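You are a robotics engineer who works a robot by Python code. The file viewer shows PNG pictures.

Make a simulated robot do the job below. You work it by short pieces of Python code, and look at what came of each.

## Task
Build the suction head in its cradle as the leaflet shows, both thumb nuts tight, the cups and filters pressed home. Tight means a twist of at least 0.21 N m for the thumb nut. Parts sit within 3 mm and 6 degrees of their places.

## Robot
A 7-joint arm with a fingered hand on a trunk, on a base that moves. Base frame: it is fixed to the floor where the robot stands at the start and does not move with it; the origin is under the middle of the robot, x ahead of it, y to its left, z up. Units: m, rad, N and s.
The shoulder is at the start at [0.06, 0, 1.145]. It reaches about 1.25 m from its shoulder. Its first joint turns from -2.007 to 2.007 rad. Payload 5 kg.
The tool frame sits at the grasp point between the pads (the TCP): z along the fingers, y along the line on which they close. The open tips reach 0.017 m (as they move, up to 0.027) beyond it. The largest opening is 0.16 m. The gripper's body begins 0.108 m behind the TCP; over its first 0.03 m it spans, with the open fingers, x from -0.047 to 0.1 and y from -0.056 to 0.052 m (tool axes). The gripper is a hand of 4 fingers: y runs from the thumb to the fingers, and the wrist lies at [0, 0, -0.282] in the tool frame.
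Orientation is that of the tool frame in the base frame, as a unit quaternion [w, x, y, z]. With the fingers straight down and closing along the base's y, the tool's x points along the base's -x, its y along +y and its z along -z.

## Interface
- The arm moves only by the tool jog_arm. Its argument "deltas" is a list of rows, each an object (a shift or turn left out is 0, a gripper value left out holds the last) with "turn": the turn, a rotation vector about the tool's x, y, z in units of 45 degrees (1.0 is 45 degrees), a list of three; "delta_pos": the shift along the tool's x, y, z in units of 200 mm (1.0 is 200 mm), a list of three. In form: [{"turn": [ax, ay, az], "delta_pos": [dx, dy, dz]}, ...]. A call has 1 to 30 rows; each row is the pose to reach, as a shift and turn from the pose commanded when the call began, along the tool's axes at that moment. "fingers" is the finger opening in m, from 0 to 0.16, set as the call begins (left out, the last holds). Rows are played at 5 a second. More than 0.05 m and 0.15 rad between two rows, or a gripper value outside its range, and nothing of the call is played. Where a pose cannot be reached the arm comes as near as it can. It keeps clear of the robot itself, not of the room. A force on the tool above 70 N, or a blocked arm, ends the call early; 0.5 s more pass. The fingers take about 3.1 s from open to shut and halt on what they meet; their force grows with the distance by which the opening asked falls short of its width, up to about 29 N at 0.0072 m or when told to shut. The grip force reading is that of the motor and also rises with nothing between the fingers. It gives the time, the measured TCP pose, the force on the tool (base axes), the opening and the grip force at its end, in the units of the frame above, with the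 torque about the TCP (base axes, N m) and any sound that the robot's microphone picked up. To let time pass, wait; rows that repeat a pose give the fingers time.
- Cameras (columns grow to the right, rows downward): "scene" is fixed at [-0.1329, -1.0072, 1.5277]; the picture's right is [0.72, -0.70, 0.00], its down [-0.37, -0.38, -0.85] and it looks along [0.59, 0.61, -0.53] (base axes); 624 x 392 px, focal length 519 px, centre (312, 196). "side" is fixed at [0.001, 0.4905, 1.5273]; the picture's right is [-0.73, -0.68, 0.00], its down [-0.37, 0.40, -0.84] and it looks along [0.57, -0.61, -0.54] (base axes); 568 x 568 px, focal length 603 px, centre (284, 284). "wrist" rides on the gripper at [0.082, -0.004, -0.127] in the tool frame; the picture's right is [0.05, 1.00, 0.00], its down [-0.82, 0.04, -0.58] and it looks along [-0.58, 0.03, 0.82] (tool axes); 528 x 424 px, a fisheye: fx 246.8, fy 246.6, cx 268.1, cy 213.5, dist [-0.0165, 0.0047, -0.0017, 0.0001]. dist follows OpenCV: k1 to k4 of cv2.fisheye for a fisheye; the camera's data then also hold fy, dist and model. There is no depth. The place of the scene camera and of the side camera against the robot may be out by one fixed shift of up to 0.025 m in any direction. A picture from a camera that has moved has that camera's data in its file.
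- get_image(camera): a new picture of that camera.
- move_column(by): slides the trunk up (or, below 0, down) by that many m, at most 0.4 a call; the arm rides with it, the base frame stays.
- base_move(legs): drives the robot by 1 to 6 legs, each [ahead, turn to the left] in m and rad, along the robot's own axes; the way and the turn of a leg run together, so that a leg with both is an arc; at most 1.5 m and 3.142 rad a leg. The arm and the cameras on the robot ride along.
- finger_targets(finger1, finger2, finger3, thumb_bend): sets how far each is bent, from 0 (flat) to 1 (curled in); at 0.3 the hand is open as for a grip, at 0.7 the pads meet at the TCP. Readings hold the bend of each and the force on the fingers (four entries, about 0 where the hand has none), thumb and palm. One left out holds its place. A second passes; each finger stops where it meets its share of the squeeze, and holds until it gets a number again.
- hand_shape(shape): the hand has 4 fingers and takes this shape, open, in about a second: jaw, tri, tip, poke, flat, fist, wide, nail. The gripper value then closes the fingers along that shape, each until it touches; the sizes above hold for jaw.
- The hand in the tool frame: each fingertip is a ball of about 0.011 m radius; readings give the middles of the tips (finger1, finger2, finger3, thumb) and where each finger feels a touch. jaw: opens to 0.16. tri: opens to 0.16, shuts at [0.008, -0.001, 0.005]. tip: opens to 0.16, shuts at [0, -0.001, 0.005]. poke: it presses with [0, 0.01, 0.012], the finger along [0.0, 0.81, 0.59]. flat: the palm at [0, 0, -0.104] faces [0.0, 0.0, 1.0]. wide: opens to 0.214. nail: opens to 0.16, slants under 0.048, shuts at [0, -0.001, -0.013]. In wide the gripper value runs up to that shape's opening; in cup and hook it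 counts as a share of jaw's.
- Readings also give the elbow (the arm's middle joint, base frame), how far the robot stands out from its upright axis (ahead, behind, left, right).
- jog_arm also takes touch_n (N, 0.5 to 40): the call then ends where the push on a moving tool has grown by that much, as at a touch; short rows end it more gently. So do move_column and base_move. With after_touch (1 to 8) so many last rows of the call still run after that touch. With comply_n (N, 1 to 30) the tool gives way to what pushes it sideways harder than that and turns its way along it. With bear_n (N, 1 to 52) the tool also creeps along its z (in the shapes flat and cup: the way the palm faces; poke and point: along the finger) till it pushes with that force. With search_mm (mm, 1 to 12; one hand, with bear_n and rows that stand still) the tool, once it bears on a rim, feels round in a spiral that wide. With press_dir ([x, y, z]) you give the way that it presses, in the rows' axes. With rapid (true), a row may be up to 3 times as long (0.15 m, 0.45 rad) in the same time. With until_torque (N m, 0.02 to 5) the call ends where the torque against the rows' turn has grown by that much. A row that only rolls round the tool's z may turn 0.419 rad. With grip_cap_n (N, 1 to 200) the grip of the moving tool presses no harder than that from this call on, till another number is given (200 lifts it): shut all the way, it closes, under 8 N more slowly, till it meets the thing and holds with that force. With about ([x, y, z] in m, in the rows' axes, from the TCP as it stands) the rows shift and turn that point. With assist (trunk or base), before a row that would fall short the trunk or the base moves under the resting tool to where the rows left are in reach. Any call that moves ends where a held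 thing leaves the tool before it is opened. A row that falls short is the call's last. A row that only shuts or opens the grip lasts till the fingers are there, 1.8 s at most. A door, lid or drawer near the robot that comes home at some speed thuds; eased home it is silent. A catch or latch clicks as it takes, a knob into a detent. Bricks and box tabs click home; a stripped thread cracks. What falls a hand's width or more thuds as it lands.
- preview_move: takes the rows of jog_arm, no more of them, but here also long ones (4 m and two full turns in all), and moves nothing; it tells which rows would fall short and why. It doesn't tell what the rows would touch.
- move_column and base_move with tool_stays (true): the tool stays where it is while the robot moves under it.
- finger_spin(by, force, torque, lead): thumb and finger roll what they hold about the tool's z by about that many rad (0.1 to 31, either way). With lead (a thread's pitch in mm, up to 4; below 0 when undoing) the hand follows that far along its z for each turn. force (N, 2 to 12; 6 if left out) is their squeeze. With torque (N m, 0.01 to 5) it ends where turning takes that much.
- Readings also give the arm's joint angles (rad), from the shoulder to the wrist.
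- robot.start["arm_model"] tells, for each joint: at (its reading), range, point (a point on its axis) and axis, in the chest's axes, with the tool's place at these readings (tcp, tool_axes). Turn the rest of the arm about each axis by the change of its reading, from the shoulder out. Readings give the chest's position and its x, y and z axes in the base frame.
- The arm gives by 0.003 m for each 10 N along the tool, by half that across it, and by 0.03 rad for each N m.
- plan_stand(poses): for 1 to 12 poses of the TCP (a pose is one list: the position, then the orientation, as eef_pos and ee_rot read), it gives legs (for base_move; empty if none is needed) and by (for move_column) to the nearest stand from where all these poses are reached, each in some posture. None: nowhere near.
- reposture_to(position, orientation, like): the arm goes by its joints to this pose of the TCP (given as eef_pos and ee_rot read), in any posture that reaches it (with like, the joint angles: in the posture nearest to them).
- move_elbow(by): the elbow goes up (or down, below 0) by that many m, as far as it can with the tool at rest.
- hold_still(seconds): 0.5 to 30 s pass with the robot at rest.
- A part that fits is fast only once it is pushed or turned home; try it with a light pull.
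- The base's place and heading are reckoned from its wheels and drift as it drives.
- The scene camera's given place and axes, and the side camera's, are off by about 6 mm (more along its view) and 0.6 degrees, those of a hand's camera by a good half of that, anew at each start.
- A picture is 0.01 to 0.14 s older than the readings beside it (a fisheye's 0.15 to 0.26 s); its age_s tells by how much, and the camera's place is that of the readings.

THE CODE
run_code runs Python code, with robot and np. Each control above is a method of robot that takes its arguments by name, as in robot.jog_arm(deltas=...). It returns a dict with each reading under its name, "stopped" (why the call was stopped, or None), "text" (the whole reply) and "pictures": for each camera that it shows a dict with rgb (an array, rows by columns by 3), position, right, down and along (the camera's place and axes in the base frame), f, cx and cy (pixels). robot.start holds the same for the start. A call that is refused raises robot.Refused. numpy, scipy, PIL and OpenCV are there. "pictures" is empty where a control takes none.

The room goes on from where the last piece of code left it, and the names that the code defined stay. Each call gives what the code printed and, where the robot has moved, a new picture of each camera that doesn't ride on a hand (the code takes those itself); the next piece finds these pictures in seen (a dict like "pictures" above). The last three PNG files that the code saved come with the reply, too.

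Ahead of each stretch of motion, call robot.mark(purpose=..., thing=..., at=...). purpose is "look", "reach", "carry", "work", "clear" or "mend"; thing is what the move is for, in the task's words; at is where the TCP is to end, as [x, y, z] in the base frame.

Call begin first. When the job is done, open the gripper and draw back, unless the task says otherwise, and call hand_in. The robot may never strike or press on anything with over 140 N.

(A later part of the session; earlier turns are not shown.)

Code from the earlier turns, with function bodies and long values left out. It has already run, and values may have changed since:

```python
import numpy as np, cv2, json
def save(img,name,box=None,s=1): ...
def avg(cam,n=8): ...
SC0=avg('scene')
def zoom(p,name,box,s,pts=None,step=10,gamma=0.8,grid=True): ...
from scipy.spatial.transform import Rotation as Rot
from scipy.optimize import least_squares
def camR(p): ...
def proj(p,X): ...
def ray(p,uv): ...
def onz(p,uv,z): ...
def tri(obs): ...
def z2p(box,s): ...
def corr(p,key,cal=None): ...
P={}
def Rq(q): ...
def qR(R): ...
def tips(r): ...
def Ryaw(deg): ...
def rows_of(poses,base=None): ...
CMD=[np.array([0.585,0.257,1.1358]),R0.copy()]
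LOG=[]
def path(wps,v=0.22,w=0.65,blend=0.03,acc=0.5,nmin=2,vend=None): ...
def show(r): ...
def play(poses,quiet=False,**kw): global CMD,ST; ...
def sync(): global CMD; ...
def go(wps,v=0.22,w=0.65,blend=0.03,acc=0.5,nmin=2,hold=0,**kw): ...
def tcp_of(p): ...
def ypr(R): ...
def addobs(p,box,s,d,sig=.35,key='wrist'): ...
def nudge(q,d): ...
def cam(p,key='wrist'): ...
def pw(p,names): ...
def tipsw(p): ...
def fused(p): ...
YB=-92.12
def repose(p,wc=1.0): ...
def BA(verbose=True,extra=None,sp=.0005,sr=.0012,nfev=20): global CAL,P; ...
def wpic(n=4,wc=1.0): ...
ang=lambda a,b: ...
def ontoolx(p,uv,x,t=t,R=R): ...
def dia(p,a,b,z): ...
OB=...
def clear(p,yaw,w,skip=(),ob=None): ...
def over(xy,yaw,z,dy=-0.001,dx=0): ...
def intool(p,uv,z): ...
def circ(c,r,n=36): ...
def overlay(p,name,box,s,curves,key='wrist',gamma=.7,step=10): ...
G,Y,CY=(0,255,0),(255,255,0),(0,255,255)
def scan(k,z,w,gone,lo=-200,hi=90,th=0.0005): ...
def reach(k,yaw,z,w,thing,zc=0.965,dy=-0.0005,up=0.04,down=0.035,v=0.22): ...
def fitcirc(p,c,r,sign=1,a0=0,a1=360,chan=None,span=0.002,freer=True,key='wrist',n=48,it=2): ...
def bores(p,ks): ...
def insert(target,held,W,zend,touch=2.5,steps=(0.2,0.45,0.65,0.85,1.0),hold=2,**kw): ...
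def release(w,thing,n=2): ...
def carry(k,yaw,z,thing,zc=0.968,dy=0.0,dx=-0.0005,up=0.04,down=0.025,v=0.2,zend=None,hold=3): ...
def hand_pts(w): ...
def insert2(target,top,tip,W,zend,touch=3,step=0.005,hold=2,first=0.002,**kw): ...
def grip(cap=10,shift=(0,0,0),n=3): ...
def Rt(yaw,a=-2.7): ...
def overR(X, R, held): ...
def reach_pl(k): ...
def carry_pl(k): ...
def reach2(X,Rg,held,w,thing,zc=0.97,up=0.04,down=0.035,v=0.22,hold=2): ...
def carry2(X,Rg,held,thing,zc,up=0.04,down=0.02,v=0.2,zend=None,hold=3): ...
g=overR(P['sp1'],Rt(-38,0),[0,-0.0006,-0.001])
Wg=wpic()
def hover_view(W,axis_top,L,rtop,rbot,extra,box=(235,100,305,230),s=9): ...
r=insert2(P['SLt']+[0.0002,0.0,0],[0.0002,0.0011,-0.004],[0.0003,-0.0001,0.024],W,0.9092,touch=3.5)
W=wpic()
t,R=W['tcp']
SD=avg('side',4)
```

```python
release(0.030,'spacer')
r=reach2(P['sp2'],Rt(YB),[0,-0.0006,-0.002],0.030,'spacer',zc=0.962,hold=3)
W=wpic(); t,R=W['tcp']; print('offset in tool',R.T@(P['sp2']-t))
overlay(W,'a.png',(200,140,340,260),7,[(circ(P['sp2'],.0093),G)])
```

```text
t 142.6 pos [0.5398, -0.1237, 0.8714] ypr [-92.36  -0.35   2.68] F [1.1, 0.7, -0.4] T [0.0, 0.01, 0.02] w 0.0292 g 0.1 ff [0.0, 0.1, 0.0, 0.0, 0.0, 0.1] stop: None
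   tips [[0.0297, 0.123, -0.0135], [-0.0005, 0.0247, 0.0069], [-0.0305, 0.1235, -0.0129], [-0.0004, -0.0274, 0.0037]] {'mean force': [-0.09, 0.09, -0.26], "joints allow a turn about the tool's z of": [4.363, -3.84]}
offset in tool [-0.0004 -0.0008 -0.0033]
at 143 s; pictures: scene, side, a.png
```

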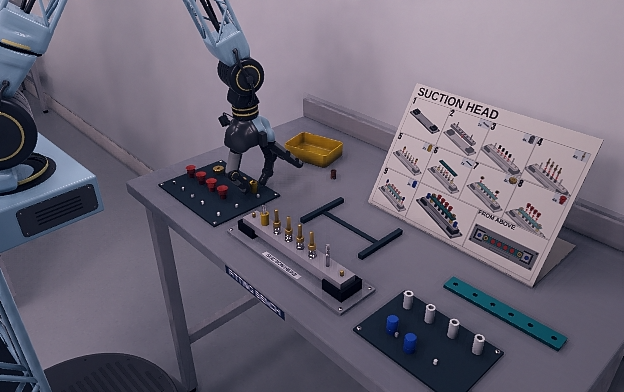

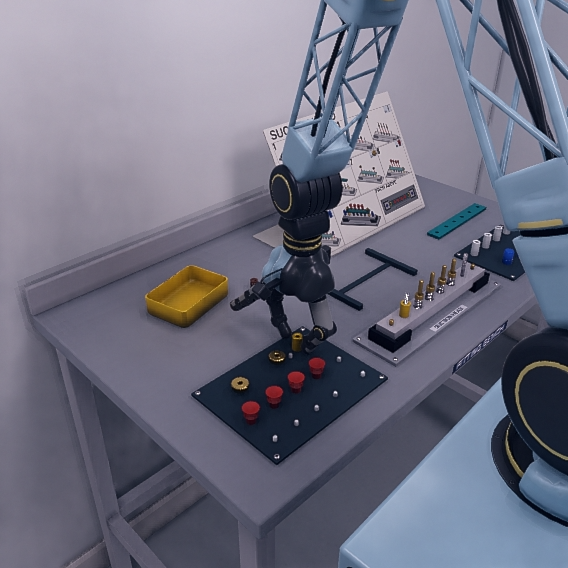

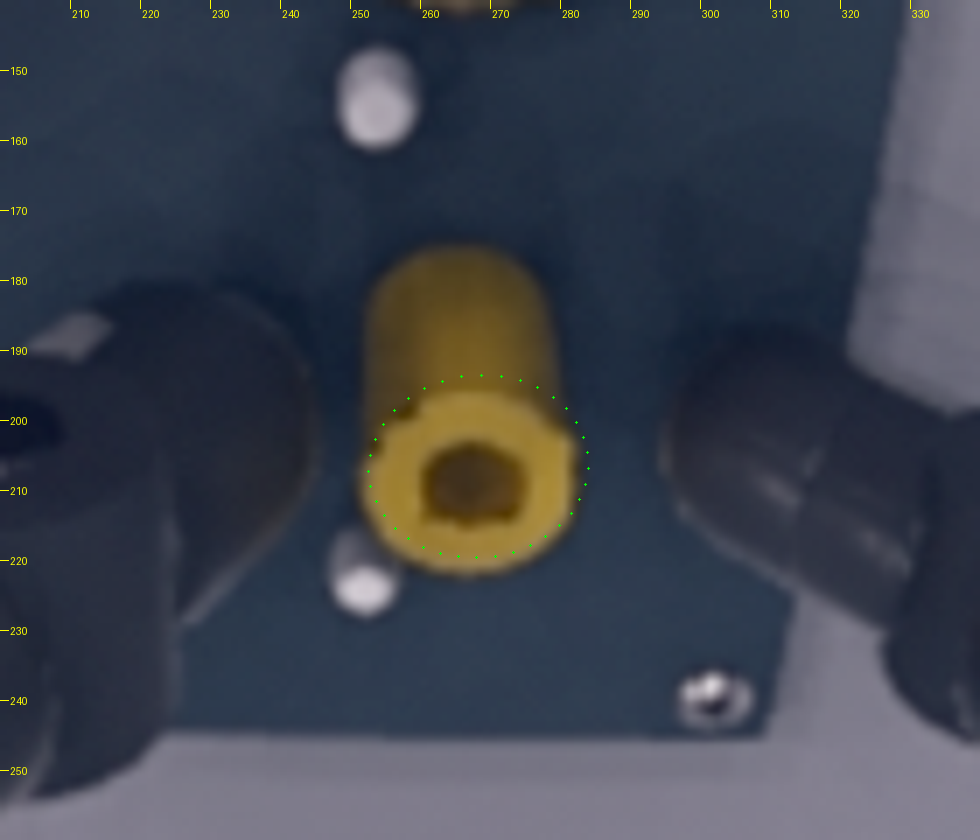

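```python
r=grip(shift=(-0.0007,-0.001,0.0005),n=4)
if r['gripper_force']>3:
    del OB['sp2']
    r=carry2(P['SRt']+[0,0,0.028+0.006],Rt(YB),[0,0.0,-0.0035],'spacer onto the right stud',zc=0.978,down=0.006,zend=0.91)
    W=wpic()
    hover_view(W,[0,0.0,-0.0035],0.028,.009,.009,[(circ(P['SRt'],.004,16),G),(circ(np.r_[P['SRt'][:2],0.8842],.004,16),G),(circ(P['H4'],.0084,24),G),(circ(P['H3'],.0084,24),G)],box=(235,60,305,230),s=7)
```

```text
t 143.9 pos [0.5411, -0.1243, 0.8718] ypr [-92.36  -0.35   2.68] F [-0.1, 0.0, 0.7] T [0.0, 0.0, 0.01] w 0.0147 g 9.9 ff [0.0, 8.0, 0.0, 0.0, 8.3, 0.1] stop: None
   tips [[0.0294, 0.1165, -0.0074], [0.0004, 0.0151, 0.0058], [-0.0302, 0.1158, -0.0067], [0.0001, -0.0197, 0.0022]] {'mean force': [0.13, -0.13, 0.44], 'touch': [None, [0.0017, 0.0084, 0.0053], None, [0.0018, -0.0095, 0.0041]], "joints allow a turn about the tool's z of": [4.363, -3.84]}
t 147.7 pos [0.427, -0.4808, 0.9633] ypr [-92.36  -0.27   2.6 ] F [-0.2, 1.3, 0.8] T [-0.04, 0.02, -0.02] w 0.0145 g 10.3 ff [0.1, 8.0, 0.0, 0.0, 8.4, 0.0] stop: None
   tips [[0.0294, 0.0941, 0.0042], [0.0004, 0.0151, 0.0058], [-0.0306, 0.0954, 0.0045], [0.0001, -0.0197, 0.0022]] {'mean force': [-0.19, 0.16, -0.2], 'touch': [None, [0.0028, 0.0075, 0.0042], None, [0.0019, -0.0101, 0.0038]], "joints allow a turn about the tool's z of": [4.887, -2.967]}
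tcp [ 0.4267 -0.4802  0.9632]
axis in tool [ 0.     -0.     -0.0035] [[269.803  206.7815]]
axis in tool [ 0.0001 -0.0013  0.0245] [[267.5835 184.1052]]
at 148 s; pictures: scene, side, a.png, b.png, c.png
```

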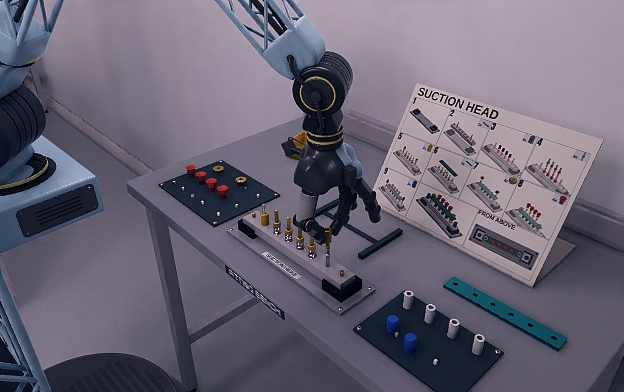

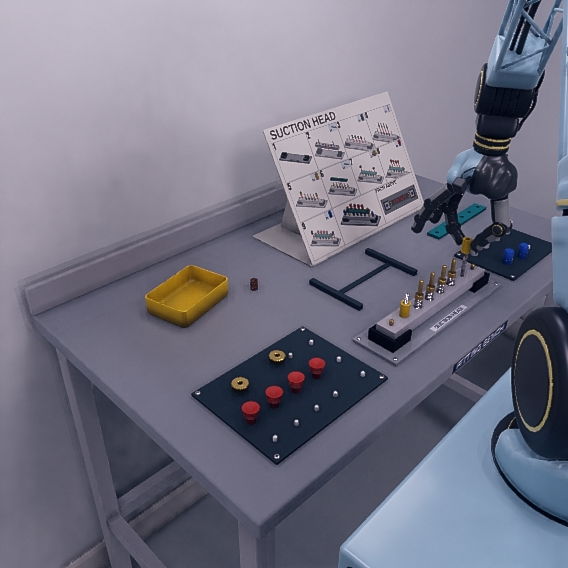

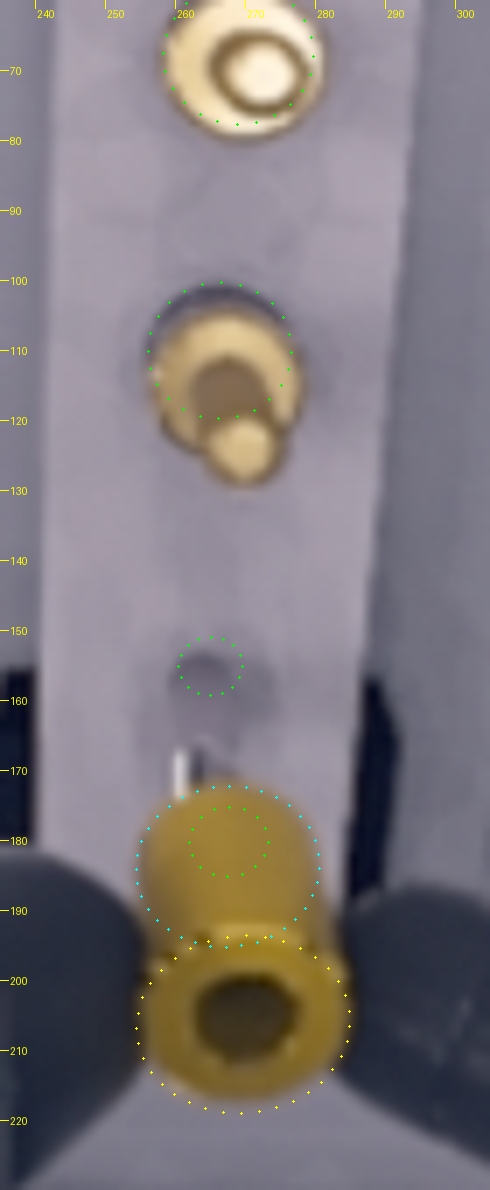

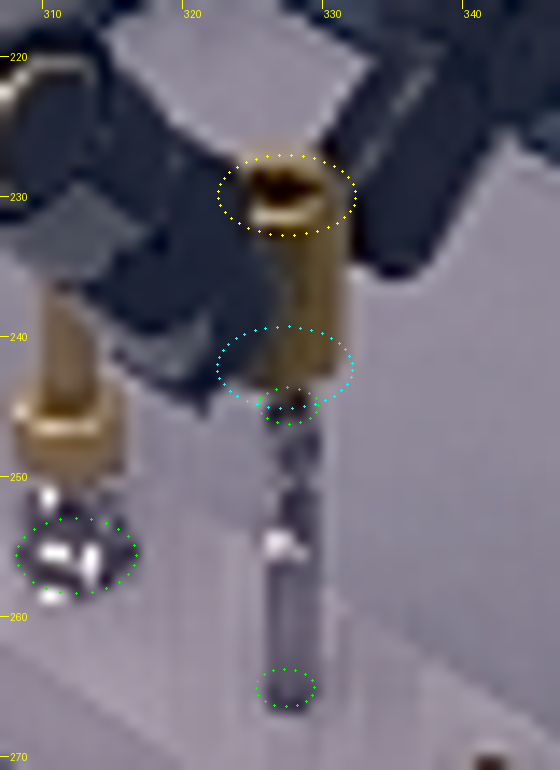

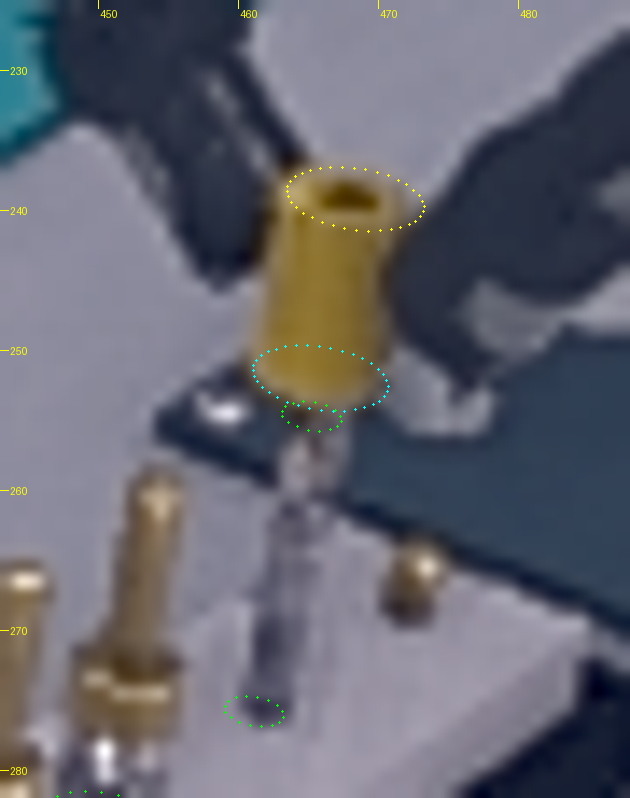

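```python
CB=np.mean([P['H%d'%i] for i in range(1,5)],0); UB=P['H1']-P['H4']; UB/=np.linalg.norm(UB)
print(CB,UB,P['SRt'],CB-0.096*UB,CB+0.096*UB,P['SLt'])
P['SR']=np.r_[(CB-0.096*UB)[:2],0.9323]; P['SL']=np.r_[(CB+0.096*UB)[:2],0.9323]
r=insert2(P['SR']+[0,-0.0002,0],[0.0017,0.0002,-0.0047],[0.0013,-0.0013,0.0233],W,0.9085,touch=3.5,first=0.001)
W=wpic(); t,R=W['tcp']; print(t); SD=avg('side',4)
overlay(W,'a.png',(225,130,325,260),6,[(circ(P['NR'],.004),G)])
zoom(SD,'c.png',(435,230,495,295),10,gamma=.7)
```

```text
[ 0.4295 -0.3859  0.8842] [ 0.0386  0.9993 -0.0006] [ 0.427  -0.4806  0.9323] [ 0.4258 -0.4818  0.8843] [ 0.4333 -0.29    0.8842] [ 0.4334 -0.2904  0.9323]
corr mm [-0.93 -3.47] tilt deg [ 1.06 -0.53  0.  ] dz 0.0547
t 150.7 pos [0.4261, -0.4845, 0.9074] ypr [-92.33   0.95   2.98] F [-0.1, -0.1, 0.3] T [-0.02, -0.04, 0.0] w 0.0145 g 9.8 ff [0.1, 8.1, 0.0, 0.0, 8.4, 0.0] stop: None
   tips [[0.0294, 0.0941, 0.0042], [0.0004, 0.0151, 0.0058], [-0.0306, 0.0954, 0.0045], [-0.0004, -0.0198, 0.0044]] {'mean force': [-0.03, 0.07, -0.27], 'touch': [None, [0.0023, 0.0076, 0.0054], None, [0.0023, -0.0092, 0.004]], "joints allow a turn about the tool's z of": [4.887, -2.967]}
[ 0.4265 -0.484   0.9081]
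at 151 s; pictures: scene, side, a.png, c.png
```

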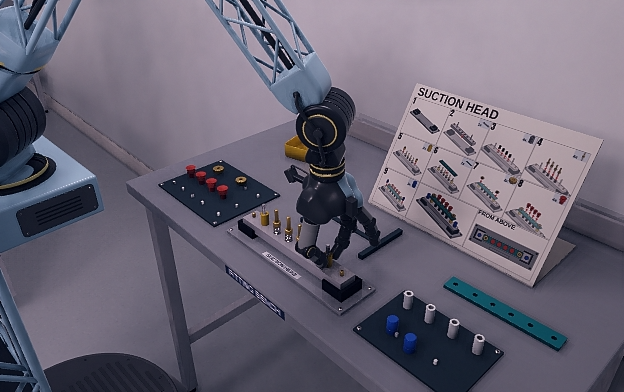

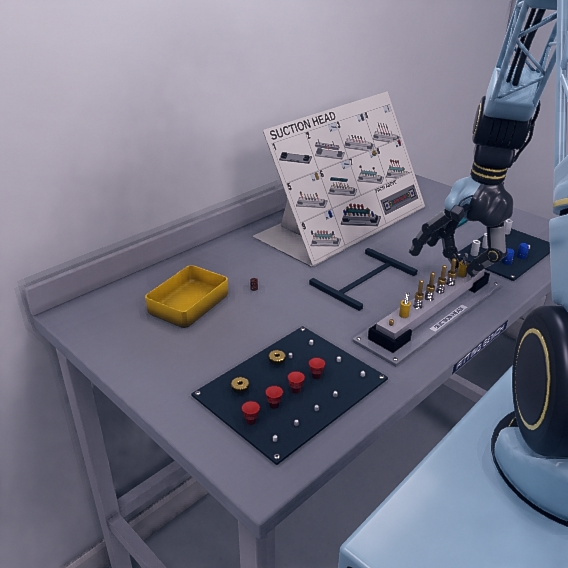

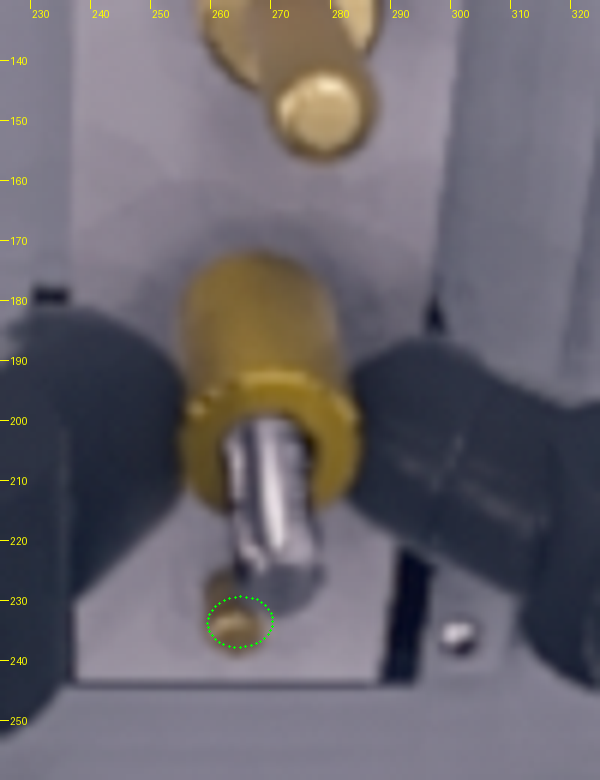

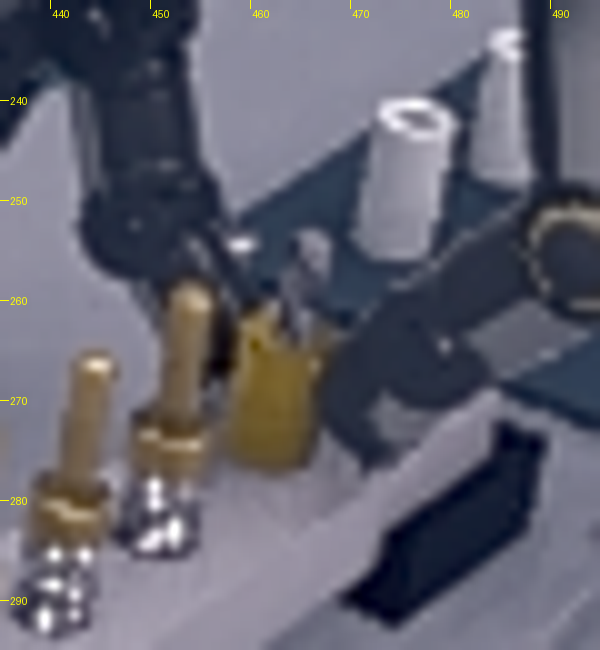

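```python
release(0.030,'spacer')
PC=np.mean([P['ph%d'%i] for i in range(1,7)],0); YP=ang('ph1','ph6'); print(PC,YP)
p=CMD[0].copy()
robot.mark(purpose='reach',thing='plate',at=[PC[0],PC[1],0.861])
r=go([(p+[0,0,0.055],Rt(YB,0)),((p[0]+0.035,p[1]-0.06,0.985),Rt(YB,0))],blend=0.025,acc=0.4,hold=2)
WB=wpic()
r=robot.hand_shape(shape='jaw'); ST=r; show(r)
Rg=Rt(YP,-1.0); g=overR(np.r_[PC[:2],0.89],Rg,[0,-0.001,0])
r=go([((g[0]-0.015,g[1]+0.03,0.975),Rg),(g+[0,0,0.05],Rg),(g,Rg)],v=0.16,acc=0.3,fingers=0.048,hold=3)
W=wpic(); WPP=W; print(r['joint angles'])
zoom(W,'a.png',(190,0,350,310),4.5,pts=pw(W,list(P)),step=20,gamma=.7)
zoom(WB,'b.png',(130,0,350,200),5,pts=pw(WB,list(P)),step=20,gamma=.7)
SD=avg('side',4); SC=avg('scene',4)
cur=[(circ(np.r_[P['H%d'%i][:2],0.9395],.0037,16),G) for i in range(1,5)]+[(circ(P[k],.004,16),G) for k in('SL','SR')]+[(circ(P[k]-[0,0,0.0201],.009,24),G) for k in('SL','SR')]
overlay(SD,'c.png',(385,245,485,330),11,cur,key='side')
```

```text
[ 0.5876 -0.7622  0.8501] -90.53217856585445
t 154.4 pos [0.4618, -0.5446, 0.982] ypr [-92.27   0.08  -0.08] F [0.1, -0.3, -0.6] T [-0.03, 0.01, 0.01] w 0.0323 g 0.0 ff [0.1, 0.1, 0.0, 0.1, 0.1, 0.0] stop: None
   tips [[0.0311, 0.1237, -0.0156], [0.0001, 0.025, 0.006], [-0.0295, 0.1231, -0.0129], [-0.0003, -0.0286, 0.0043]] {'mean force': [0.38, -0.12, -0.21], "joints allow a turn about the tool's z of": [4.712, -2.967]}
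t 155.3 pos [0.462, -0.5447, 0.9818] ypr [-92.27   0.     0.  ] F [1.0, 0.7, 0.1] T [0.01, -0.01, 0.01] w 0.1589 g 0.0 ff [0.0, 0.0, 0.0, 0.1, 0.0, 0.0] stop: None
   tips [[0.0298, 0.0923, 0.0065], [-0.0004, 0.0859, 0.0065], [-0.0294, 0.0912, 0.0069], [-0.0001, -0.0898, 0.0046]] {}
t 158.7 pos [0.588, -0.7619, 0.8914] ypr [-90.81   0.09   0.89] F [0.2, 0.7, 1.3] T [-0.03, 0.0, -0.03] w 0.0477 g 0.1 ff [0.0, 0.0, 0.0, 0.0, 0.0, 0.1] stop: None
   tips [[0.0298, 0.0339, 0.0054], [0.0004, 0.0341, 0.0061], [-0.0307, 0.0342, 0.0053], [0.0, -0.0361, 0.0039]] {'mean force': [0.23, 0.16, -0.15], "joints allow a turn about the tool's z of": [4.189, -2.269]}
[0.944, 1.182, -0.07, 0.749, 0.084, 1.203, -0.986]
at 159 s; pictures: scene, side, a.png, b.png, c.png
```

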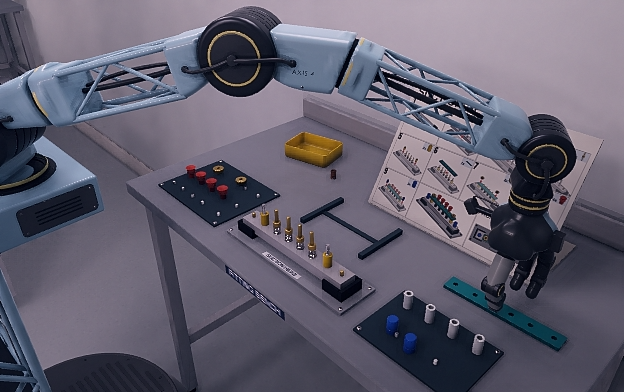

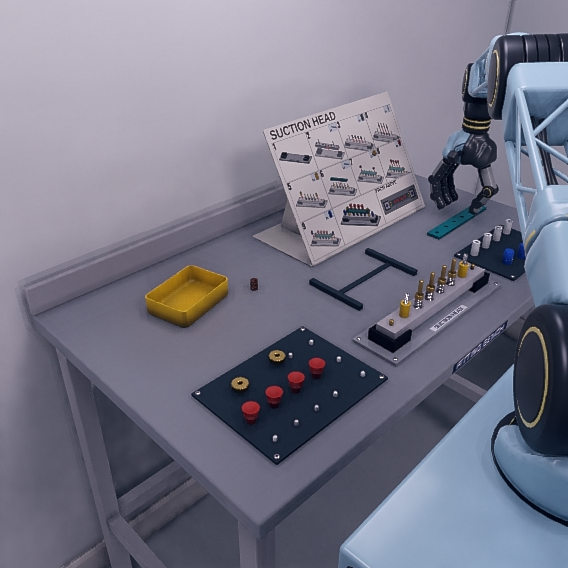

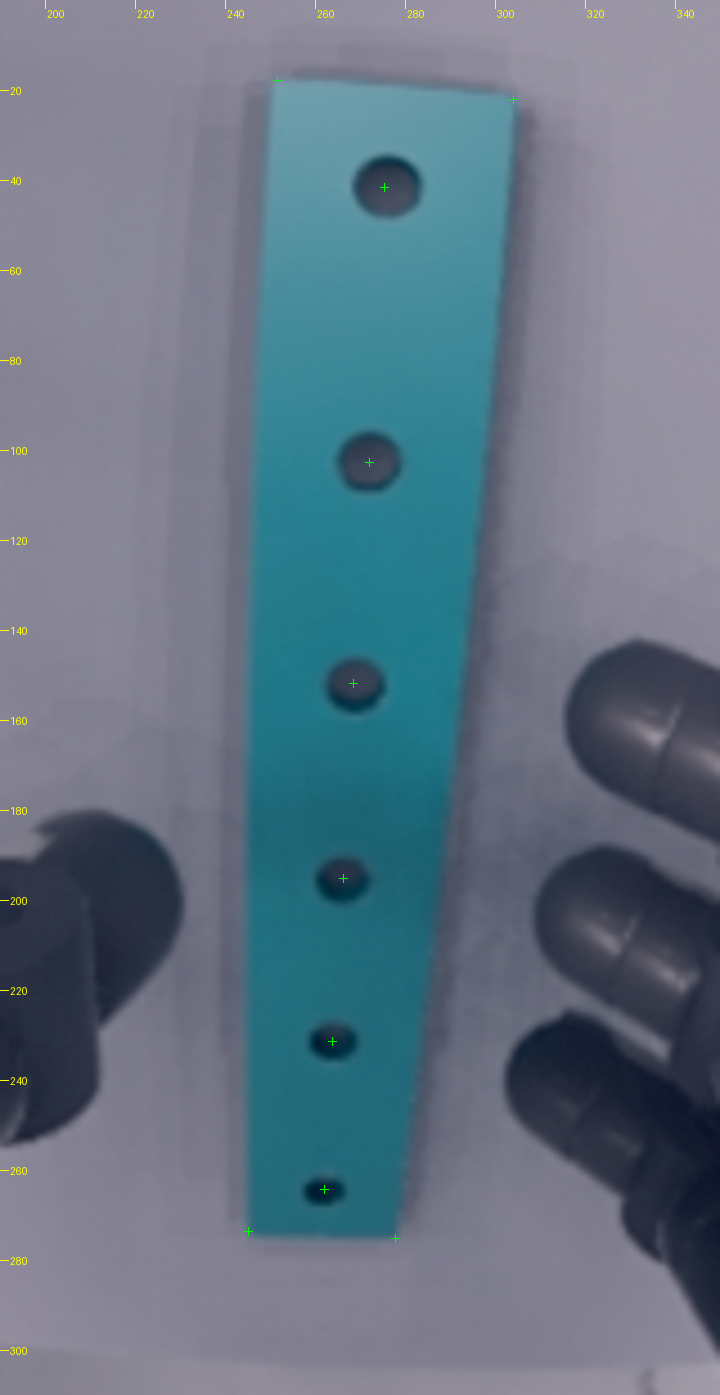

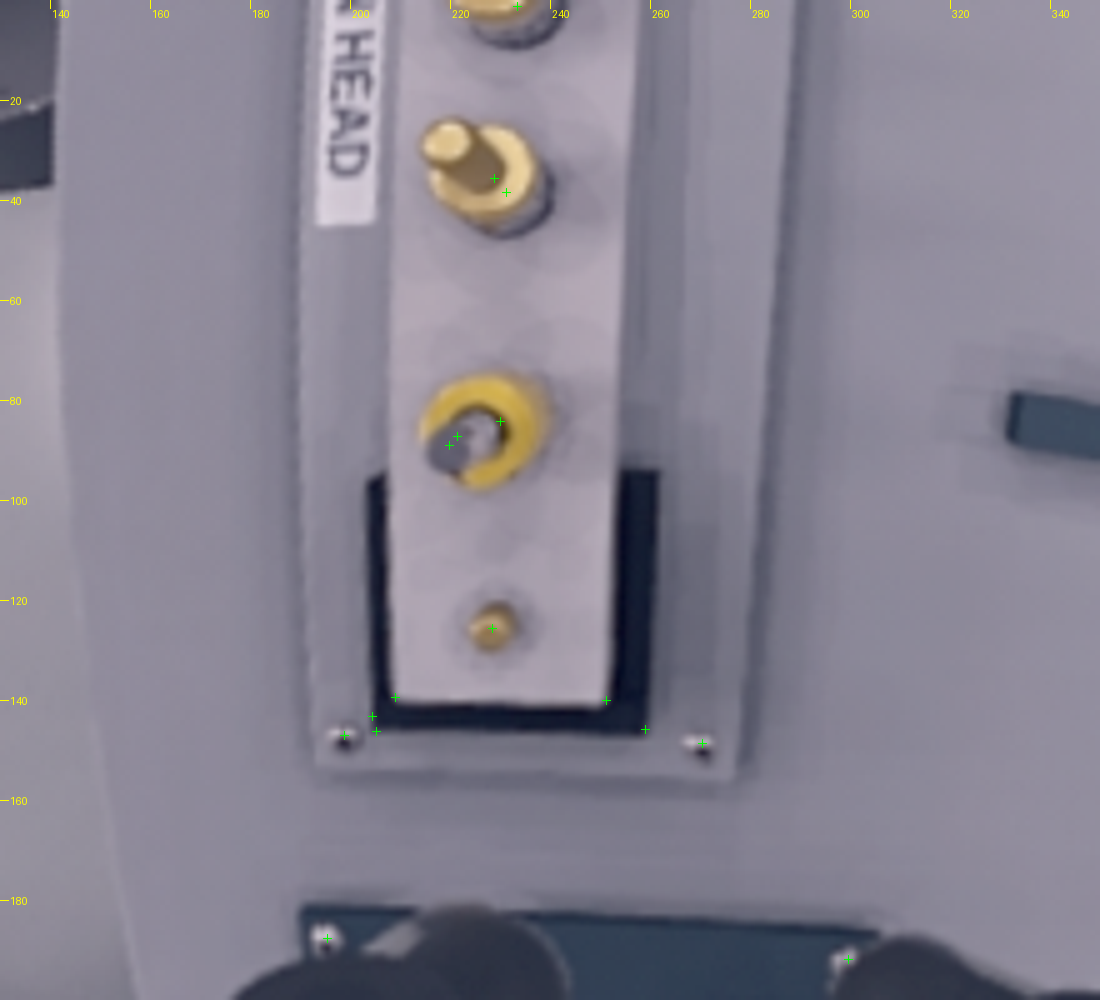

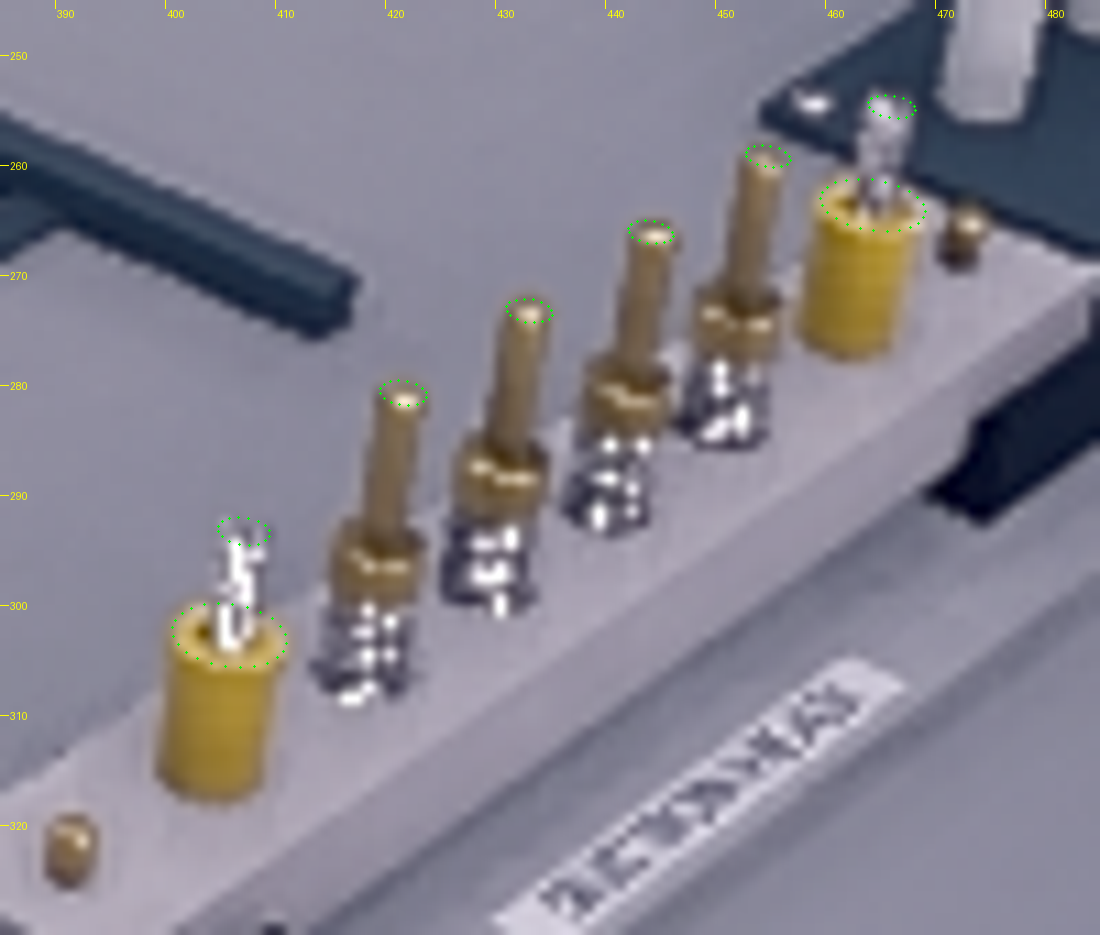

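```python
TEAL=(-1,0.5,0.5)
for i in range(1,7):
    c,rr,e=fitcirc(WPP,P['ph%d'%i],0.0049,sign=1,chan=(0,.5,.5)); print(i,c,np.round((c-P['ph%d'%i])[:2]*1000,2),'r %.2f rms %.2f'%(rr*1000,e*1000))
f=z2p((190,0),4.5); print('width',dia(cam(WPP),f(256,462),f(487,470),0.8501))
p=CMD[0].copy(); Rp=CMD[1]
robot.mark(purpose='reach',thing='plate',at=[p[0],p[1],0.860])
ps=[(p-[0,0,d],Rp) for d in [0.005,0.010,0.015,0.020,0.0235,0.026,0.028,0.0295,0.031,0.0325,0.034]]
r=play(ps,touch_n=5)
if r['stopped']: CMD[0]=np.r_[p[:2],r['eef_pos'][2]]; CMD[1]=Rp
W=wpic(); SC=avg('scene',4)
zoom(W,'a.png',(170,130,370,280),6,gamma=.7); zoom(SC,'b.png',(470,270,550,335),12,gamma=.6)
```

```text
1 [ 0.5888 -0.6661  0.8501] [0.36 0.08] r 4.82 rms 0.00
2 [ 0.5883 -0.7082  0.8501] [-0.02  0.02] r 4.72 rms 0.06
3 [ 0.588  -0.7443  0.8501] [ 0.36 -0.36] r 4.68 rms 0.09
4 [ 0.5874 -0.7804  0.8501] [-0.12 -0.35] r 4.58 rms 0.09
5 [ 0.5871 -0.8166  0.8501] [ 0.2  -0.14] r 4.53 rms 0.09
6 [ 0.5866 -0.8588  0.8501] [ 0.02 -0.67] r 4.40 rms 0.09
width 0.03405401125440144
t 161.5 pos [0.5886, -0.7621, 0.859] ypr [-90.89   0.01   0.65] F [0.4, 0.4, 5.3] T [-0.01, 0.19, -0.02] w 0.0477 g 0.1 ff [0.0, 0.0, 0.0, 0.0, 4.6, 0.1] stop: None
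   tips [[0.0298, 0.0339, 0.0054], [0.0004, 0.0341, 0.0061], [-0.0307, 0.0342, 0.0053], [0.0001, -0.0355, 0.0038]] {'touch': [None, None, None, [0.0015, -0.0408, 0.0181]], "joints allow a turn about the tool's z of": [4.189, -2.269]}
at 161 s; pictures: scene, side, a.png, b.png
```

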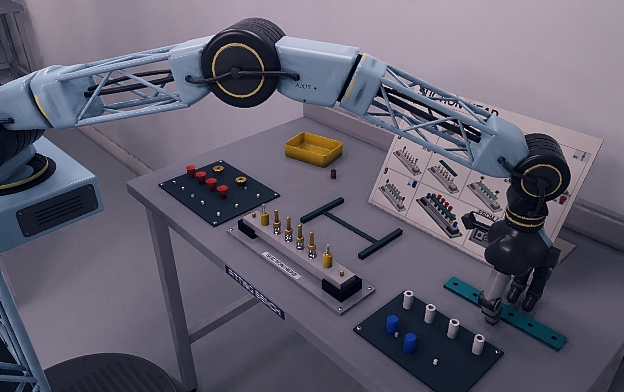

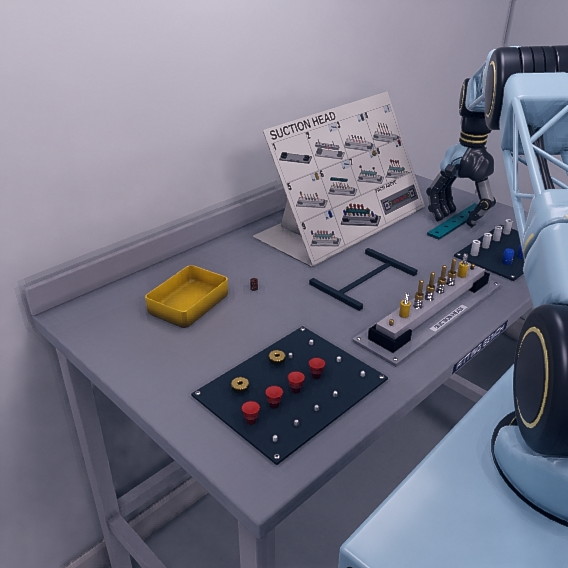

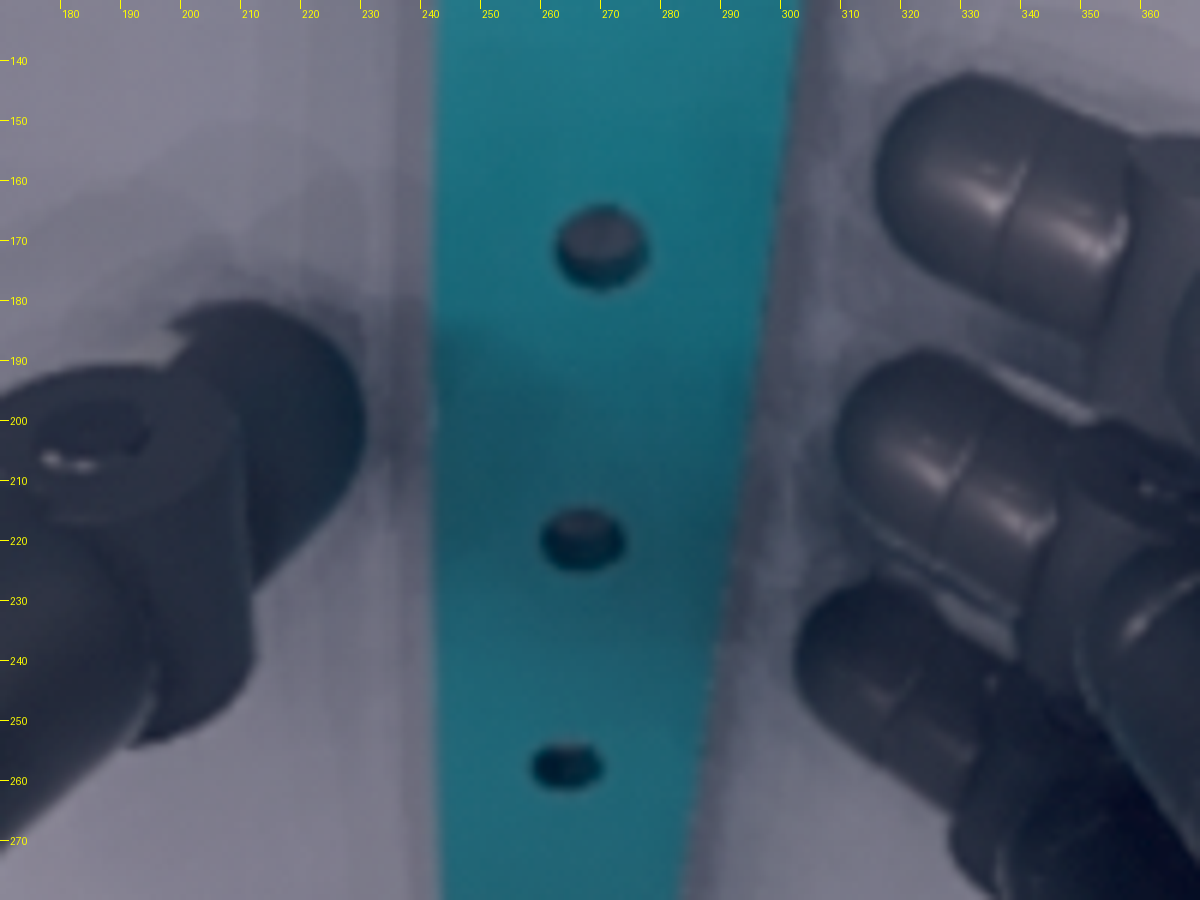

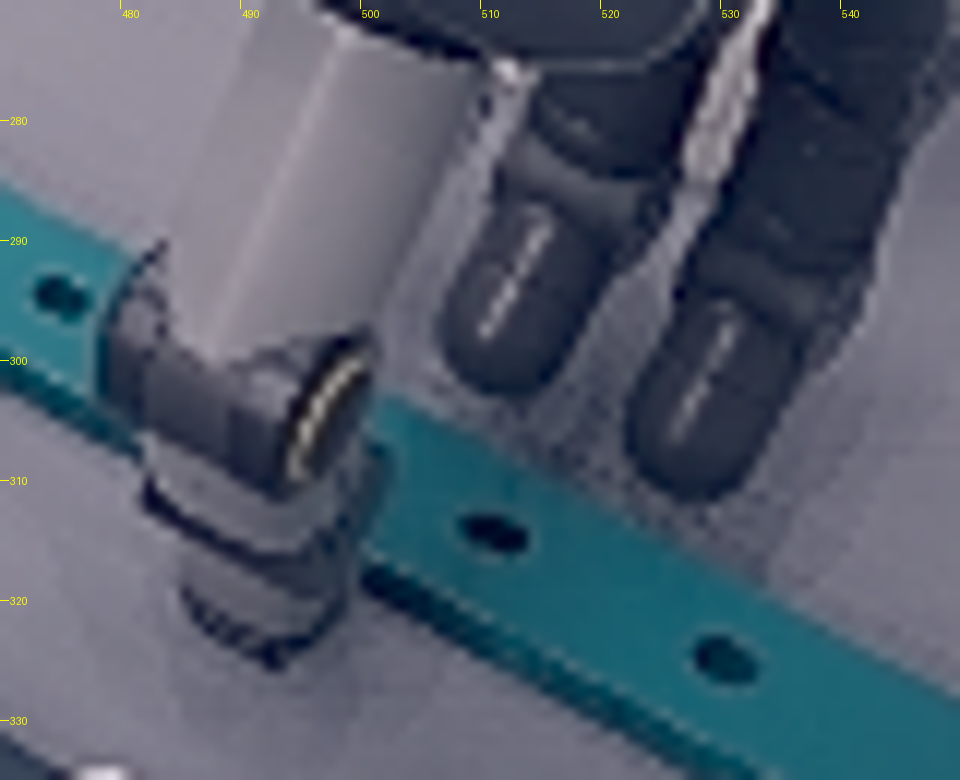

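```python
pv=np.array([0,-0.0408,0.018]); Rn=CMD[1]@Rot.from_euler('x',1.9,degrees=True).as_matrix()
pn=CMD[0]+CMD[1]@pv-Rn@pv+[-0.0008,0,0]
print(pn-CMD[0],ypr(Rn))
r=play([(pn,Rn)]*4,bear_n=6)
CMD[0]=np.r_[pn[:2],r['eef_pos'][2]]; CMD[1]=Rn
print(r['text'])
```

```text
[-0.0002 -0.     -0.0014] [-90.5322   0.      -0.9   ]
t 162.8 pos [0.5888, -0.7623, 0.859] ypr [-90.73  -0.08  -0.24] F [-0.9, 1.5, 6.4] T [-0.01, -0.2, 0.08] w 0.0477 g 0.1 ff [1.5, 2.3, 2.9, 0.1, 0.0, 0.0] stop: None
   tips [[0.0298, 0.0339, 0.0054], [0.0004, 0.0341, 0.0061], [-0.0307, 0.0342, 0.0053], [0.0001, -0.0379, 0.0037]] {'mean force': [-0.31, 1.21, 6.29], 'touch': [[0.0323, 0.0329, 0.0194], [0.0005, 0.033, 0.0193], [-0.0291, 0.0326, 0.019], None], "joints allow a turn about the tool's z of": [4.189, -2.269]}
t: 162.8
eef_pos: [0.5888, -0.7623, 0.859]
ee_rot: [-0.001, 0.712, 0.703, -0.002]
contact_force: [-0.9, 1.5, 6.4]
mean force: [-0.31, 1.21, 6.29]
torque: [-0.01, -0.2, 0.08]
gripper_width: 0.0477
gripper_force: 0.1
shape: jaw
bend: [0.58, 0.58, 0.58, 0.58]
finger forces: [1.5, 2.3, 2.9, 0.1, 0.0, 0.0]
fingertips: [[0.0298, 0.0339, 0.0054], [0.0004, 0.0341, 0.0061], [-0.0307, 0.0342, 0.0053], [0.0001, -0.0379, 0.0037]]
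touch: [[0.0323, 0.0329, 0.0194], [0.0005, 0.033, 0.0193], [-0.0291, 0.0326, 0.019], -]
joint angles: [0.935, 1.23, -0.079, 0.723, 0.073, 1.194, -0.977]
elbow: [0.3463, -0.3923, 1.2695]
joints allow a turn about the tool's z of: [4.189, -2.269]
trunk travel left (down, up): [-0.5, 0.49]
robot x, y, heading: [-0.0015, 0.0008, -0.001]
stands out: [0.669, 0.31, 0.35, 0.825]
chest position: [0.0004, -0.0002, 1.1445]
chest axes: [[1.0, 0.0, 0.0002], [0.0, 1.0, -0.0002], [-0.0002, 0.0002, 1.0]]
at 163 s; pictures: scene, side
```

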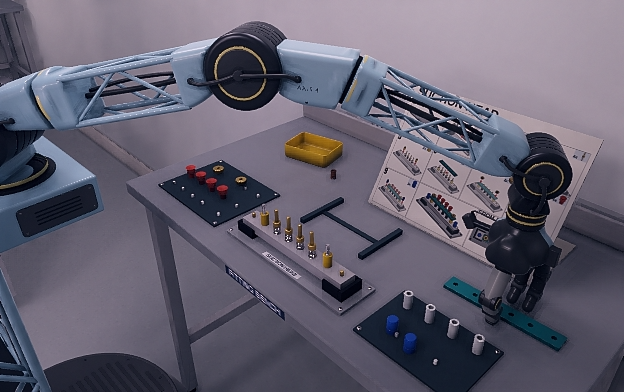

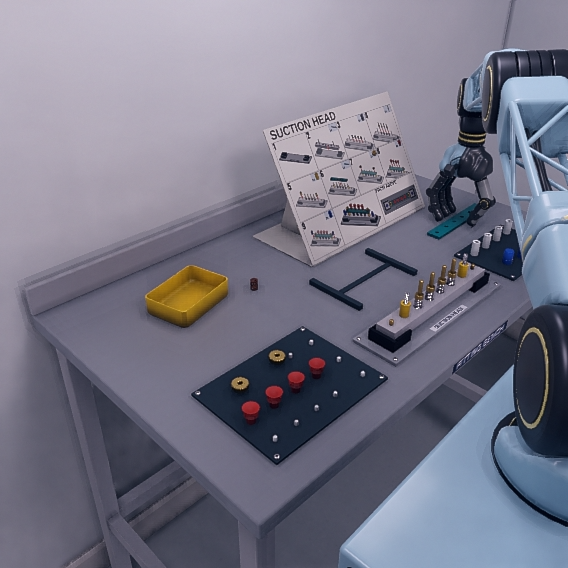

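```python
W=wpic(wc=0); t,R=W['tcp']
SH=np.array([0.096,0.054,0.018,-0.018,-0.054,-0.096])
def plate_holes(W,z0,c0,u0,idx=range(6),chan=(0,.5,.5),sign=1):
    uv={}
    for i in idx:
        c,rr,e=fitcirc(W,np.r_[(c0+SH[i]*u0)[:2],z0],0.0047,sign=sign,chan=chan,it=3); uv[i]=proj(cam(W),c)[0]
    return uv
def plate_fit(W,uv,x0,fixpitch=None):
    def X(x): 
        u=np.array([np.cos(x[3])*np.cos(x[4]),np.sin(x[3])*np.cos(x[4]),np.sin(x[4])]); return x[:3]+SH[list(uv)][:,None]*u
    s=least_squares(lambda x:np.r_[(proj(cam(W),X(x))-np.array(list(uv.values()))).ravel(),[] if fixpitch is None else [(x[4]-fixpitch)*1000]],x0)
    return s.x,np.sqrt(np.mean(s.fun**2))
u0=np.array([np.cos(np.radians(YP+180)),np.sin(np.radians(YP+180)),0])
uv=plate_holes(W,0.8501,PC,u0); x,e=plate_fit(W,uv,np.r_[PC,np.radians(YP+180),0])
print(x[:3],np.degrees(x[3:]),e,'in tool',R.T@(x[:3]-t),t)
overlay(W,'a.png',(220,0,330,310),4,[(circ(np.r_[(PC+s*u0)[:2],0.8501],.0047,20),G) for s in SH]+[(circ(np.r_[(PC+s*u0)[:2],0.8411],.0047,20),Y) for s in SH])
overlay(SC0,'b.png',(520,310,575,355),18,[(np.array([np.r_[(PC+s*u0)[:2]+[-0.017,0],z] for s in np.linspace(-.112,.112,60)]),c) for z,c in((0.8501,G),(0.8421,Y),(0.8401,CY))],key='scene')
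```

```text
[ 0.5876 -0.763   0.8513] [89.3943 -0.0199] 0.03500786558172831 in tool [-0.0004 -0.0007  0.008 ] [ 0.5884 -0.7626  0.8593]
at 163 s; pictures: a.png, b.png
```

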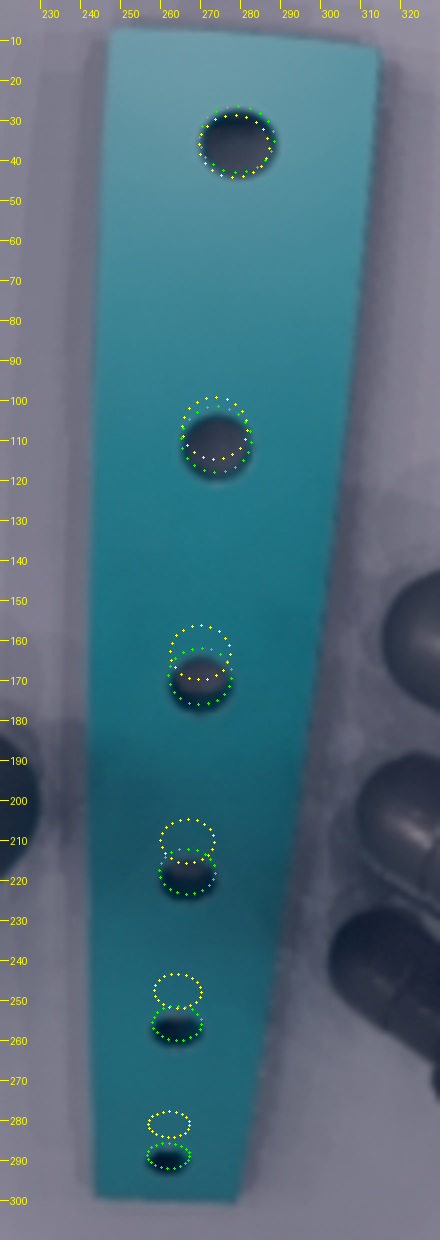

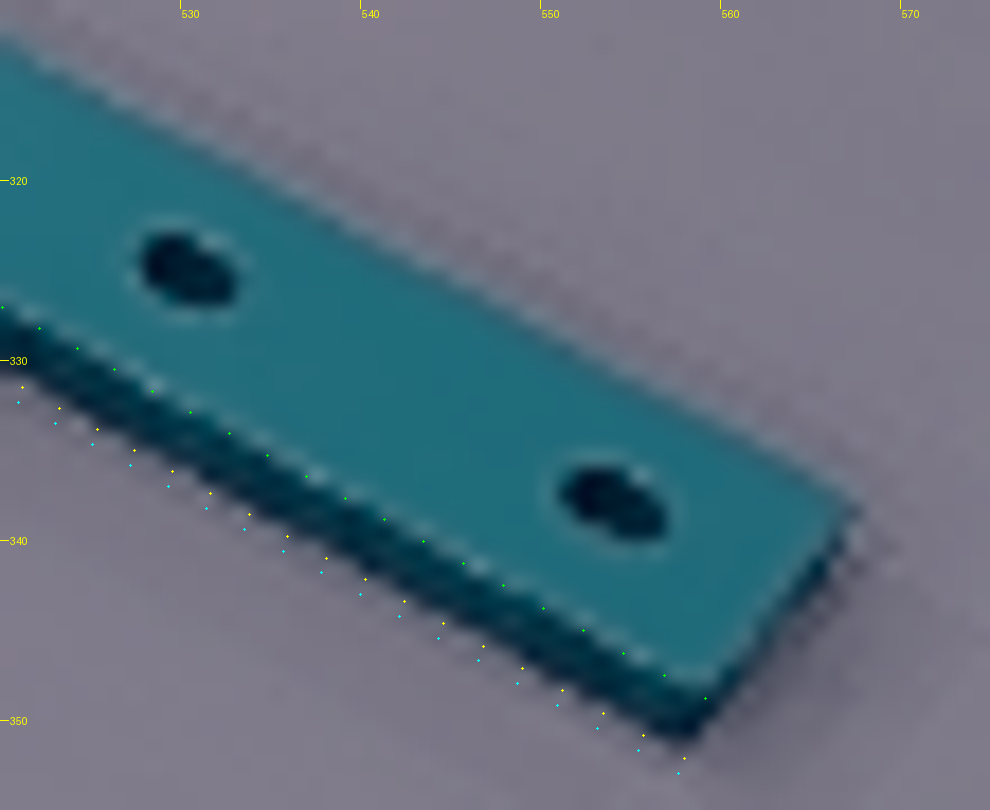

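```python
Rn=Rt(YP,0.2); pn=CMD[0].copy()
r=play([(pn,Rn)]*6,fingers=0.0,grip_cap_n=9,bear_n=3)
CMD[0]=np.r_[pn[:2],r['eef_pos'][2]]; CMD[1]=Rn
W=wpic(wc=0); t,R=W['tcp']; SC=avg('scene',4); SD=avg('side',4)
uv=plate_holes(W,0.8505,PC,u0); x,e=plate_fit(W,uv,np.r_[PC,np.radians(YP+180),0])
print(x[:3],np.degrees(x[3:]),e,'in tool',R.T@(x[:3]-t),t)
T=tips(r)
zoom(W,'a.png',(170,130,370,280),6,gamma=.7,pts=proj(cam(W),t+np.array(r['fingertips'])@R.T)); zoom(SC,'b.png',(470,270,550,335),12,gamma=.6,pts=proj(cam(SC,'scene'),T)); zoom(SD,'c.png',(420,175,500,240),12,gamma=.6,pts=proj(cam(SD,'side'),T))
```

```text
t 164.6 pos [0.5884, -0.7621, 0.8588] ypr [-90.65  -0.16  -0.32] F [0.3, 0.7, 0.8] T [-0.01, 0.03, 0.03] w 0.0247 g 5.0 ff [0.1, 1.0, 1.1, 0.0, 2.3, 0.1] stop: None
   tips [[0.0306, 0.0183, 0.0062], [0.0003, 0.0209, 0.0063], [-0.0299, 0.0211, 0.005], [-0.0001, -0.0261, 0.0041]] {'mean force': [0.76, 0.0, 2.77], 'touch': [None, [-0.0002, 0.0139, 0.0108], [-0.0298, 0.014, 0.0102], [-0.0006, -0.0201, 0.0106]], "joints allow a turn about the tool's z of": [4.189, -2.269]}
[ 0.5865 -0.762   0.8513] [89.1918 -0.3038] 0.7239874592857389 in tool [ 0.0005 -0.0014  0.0078] [ 0.588  -0.7624  0.8591]
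at 165 s; pictures: scene, side, a.png, b.png, c.png
```

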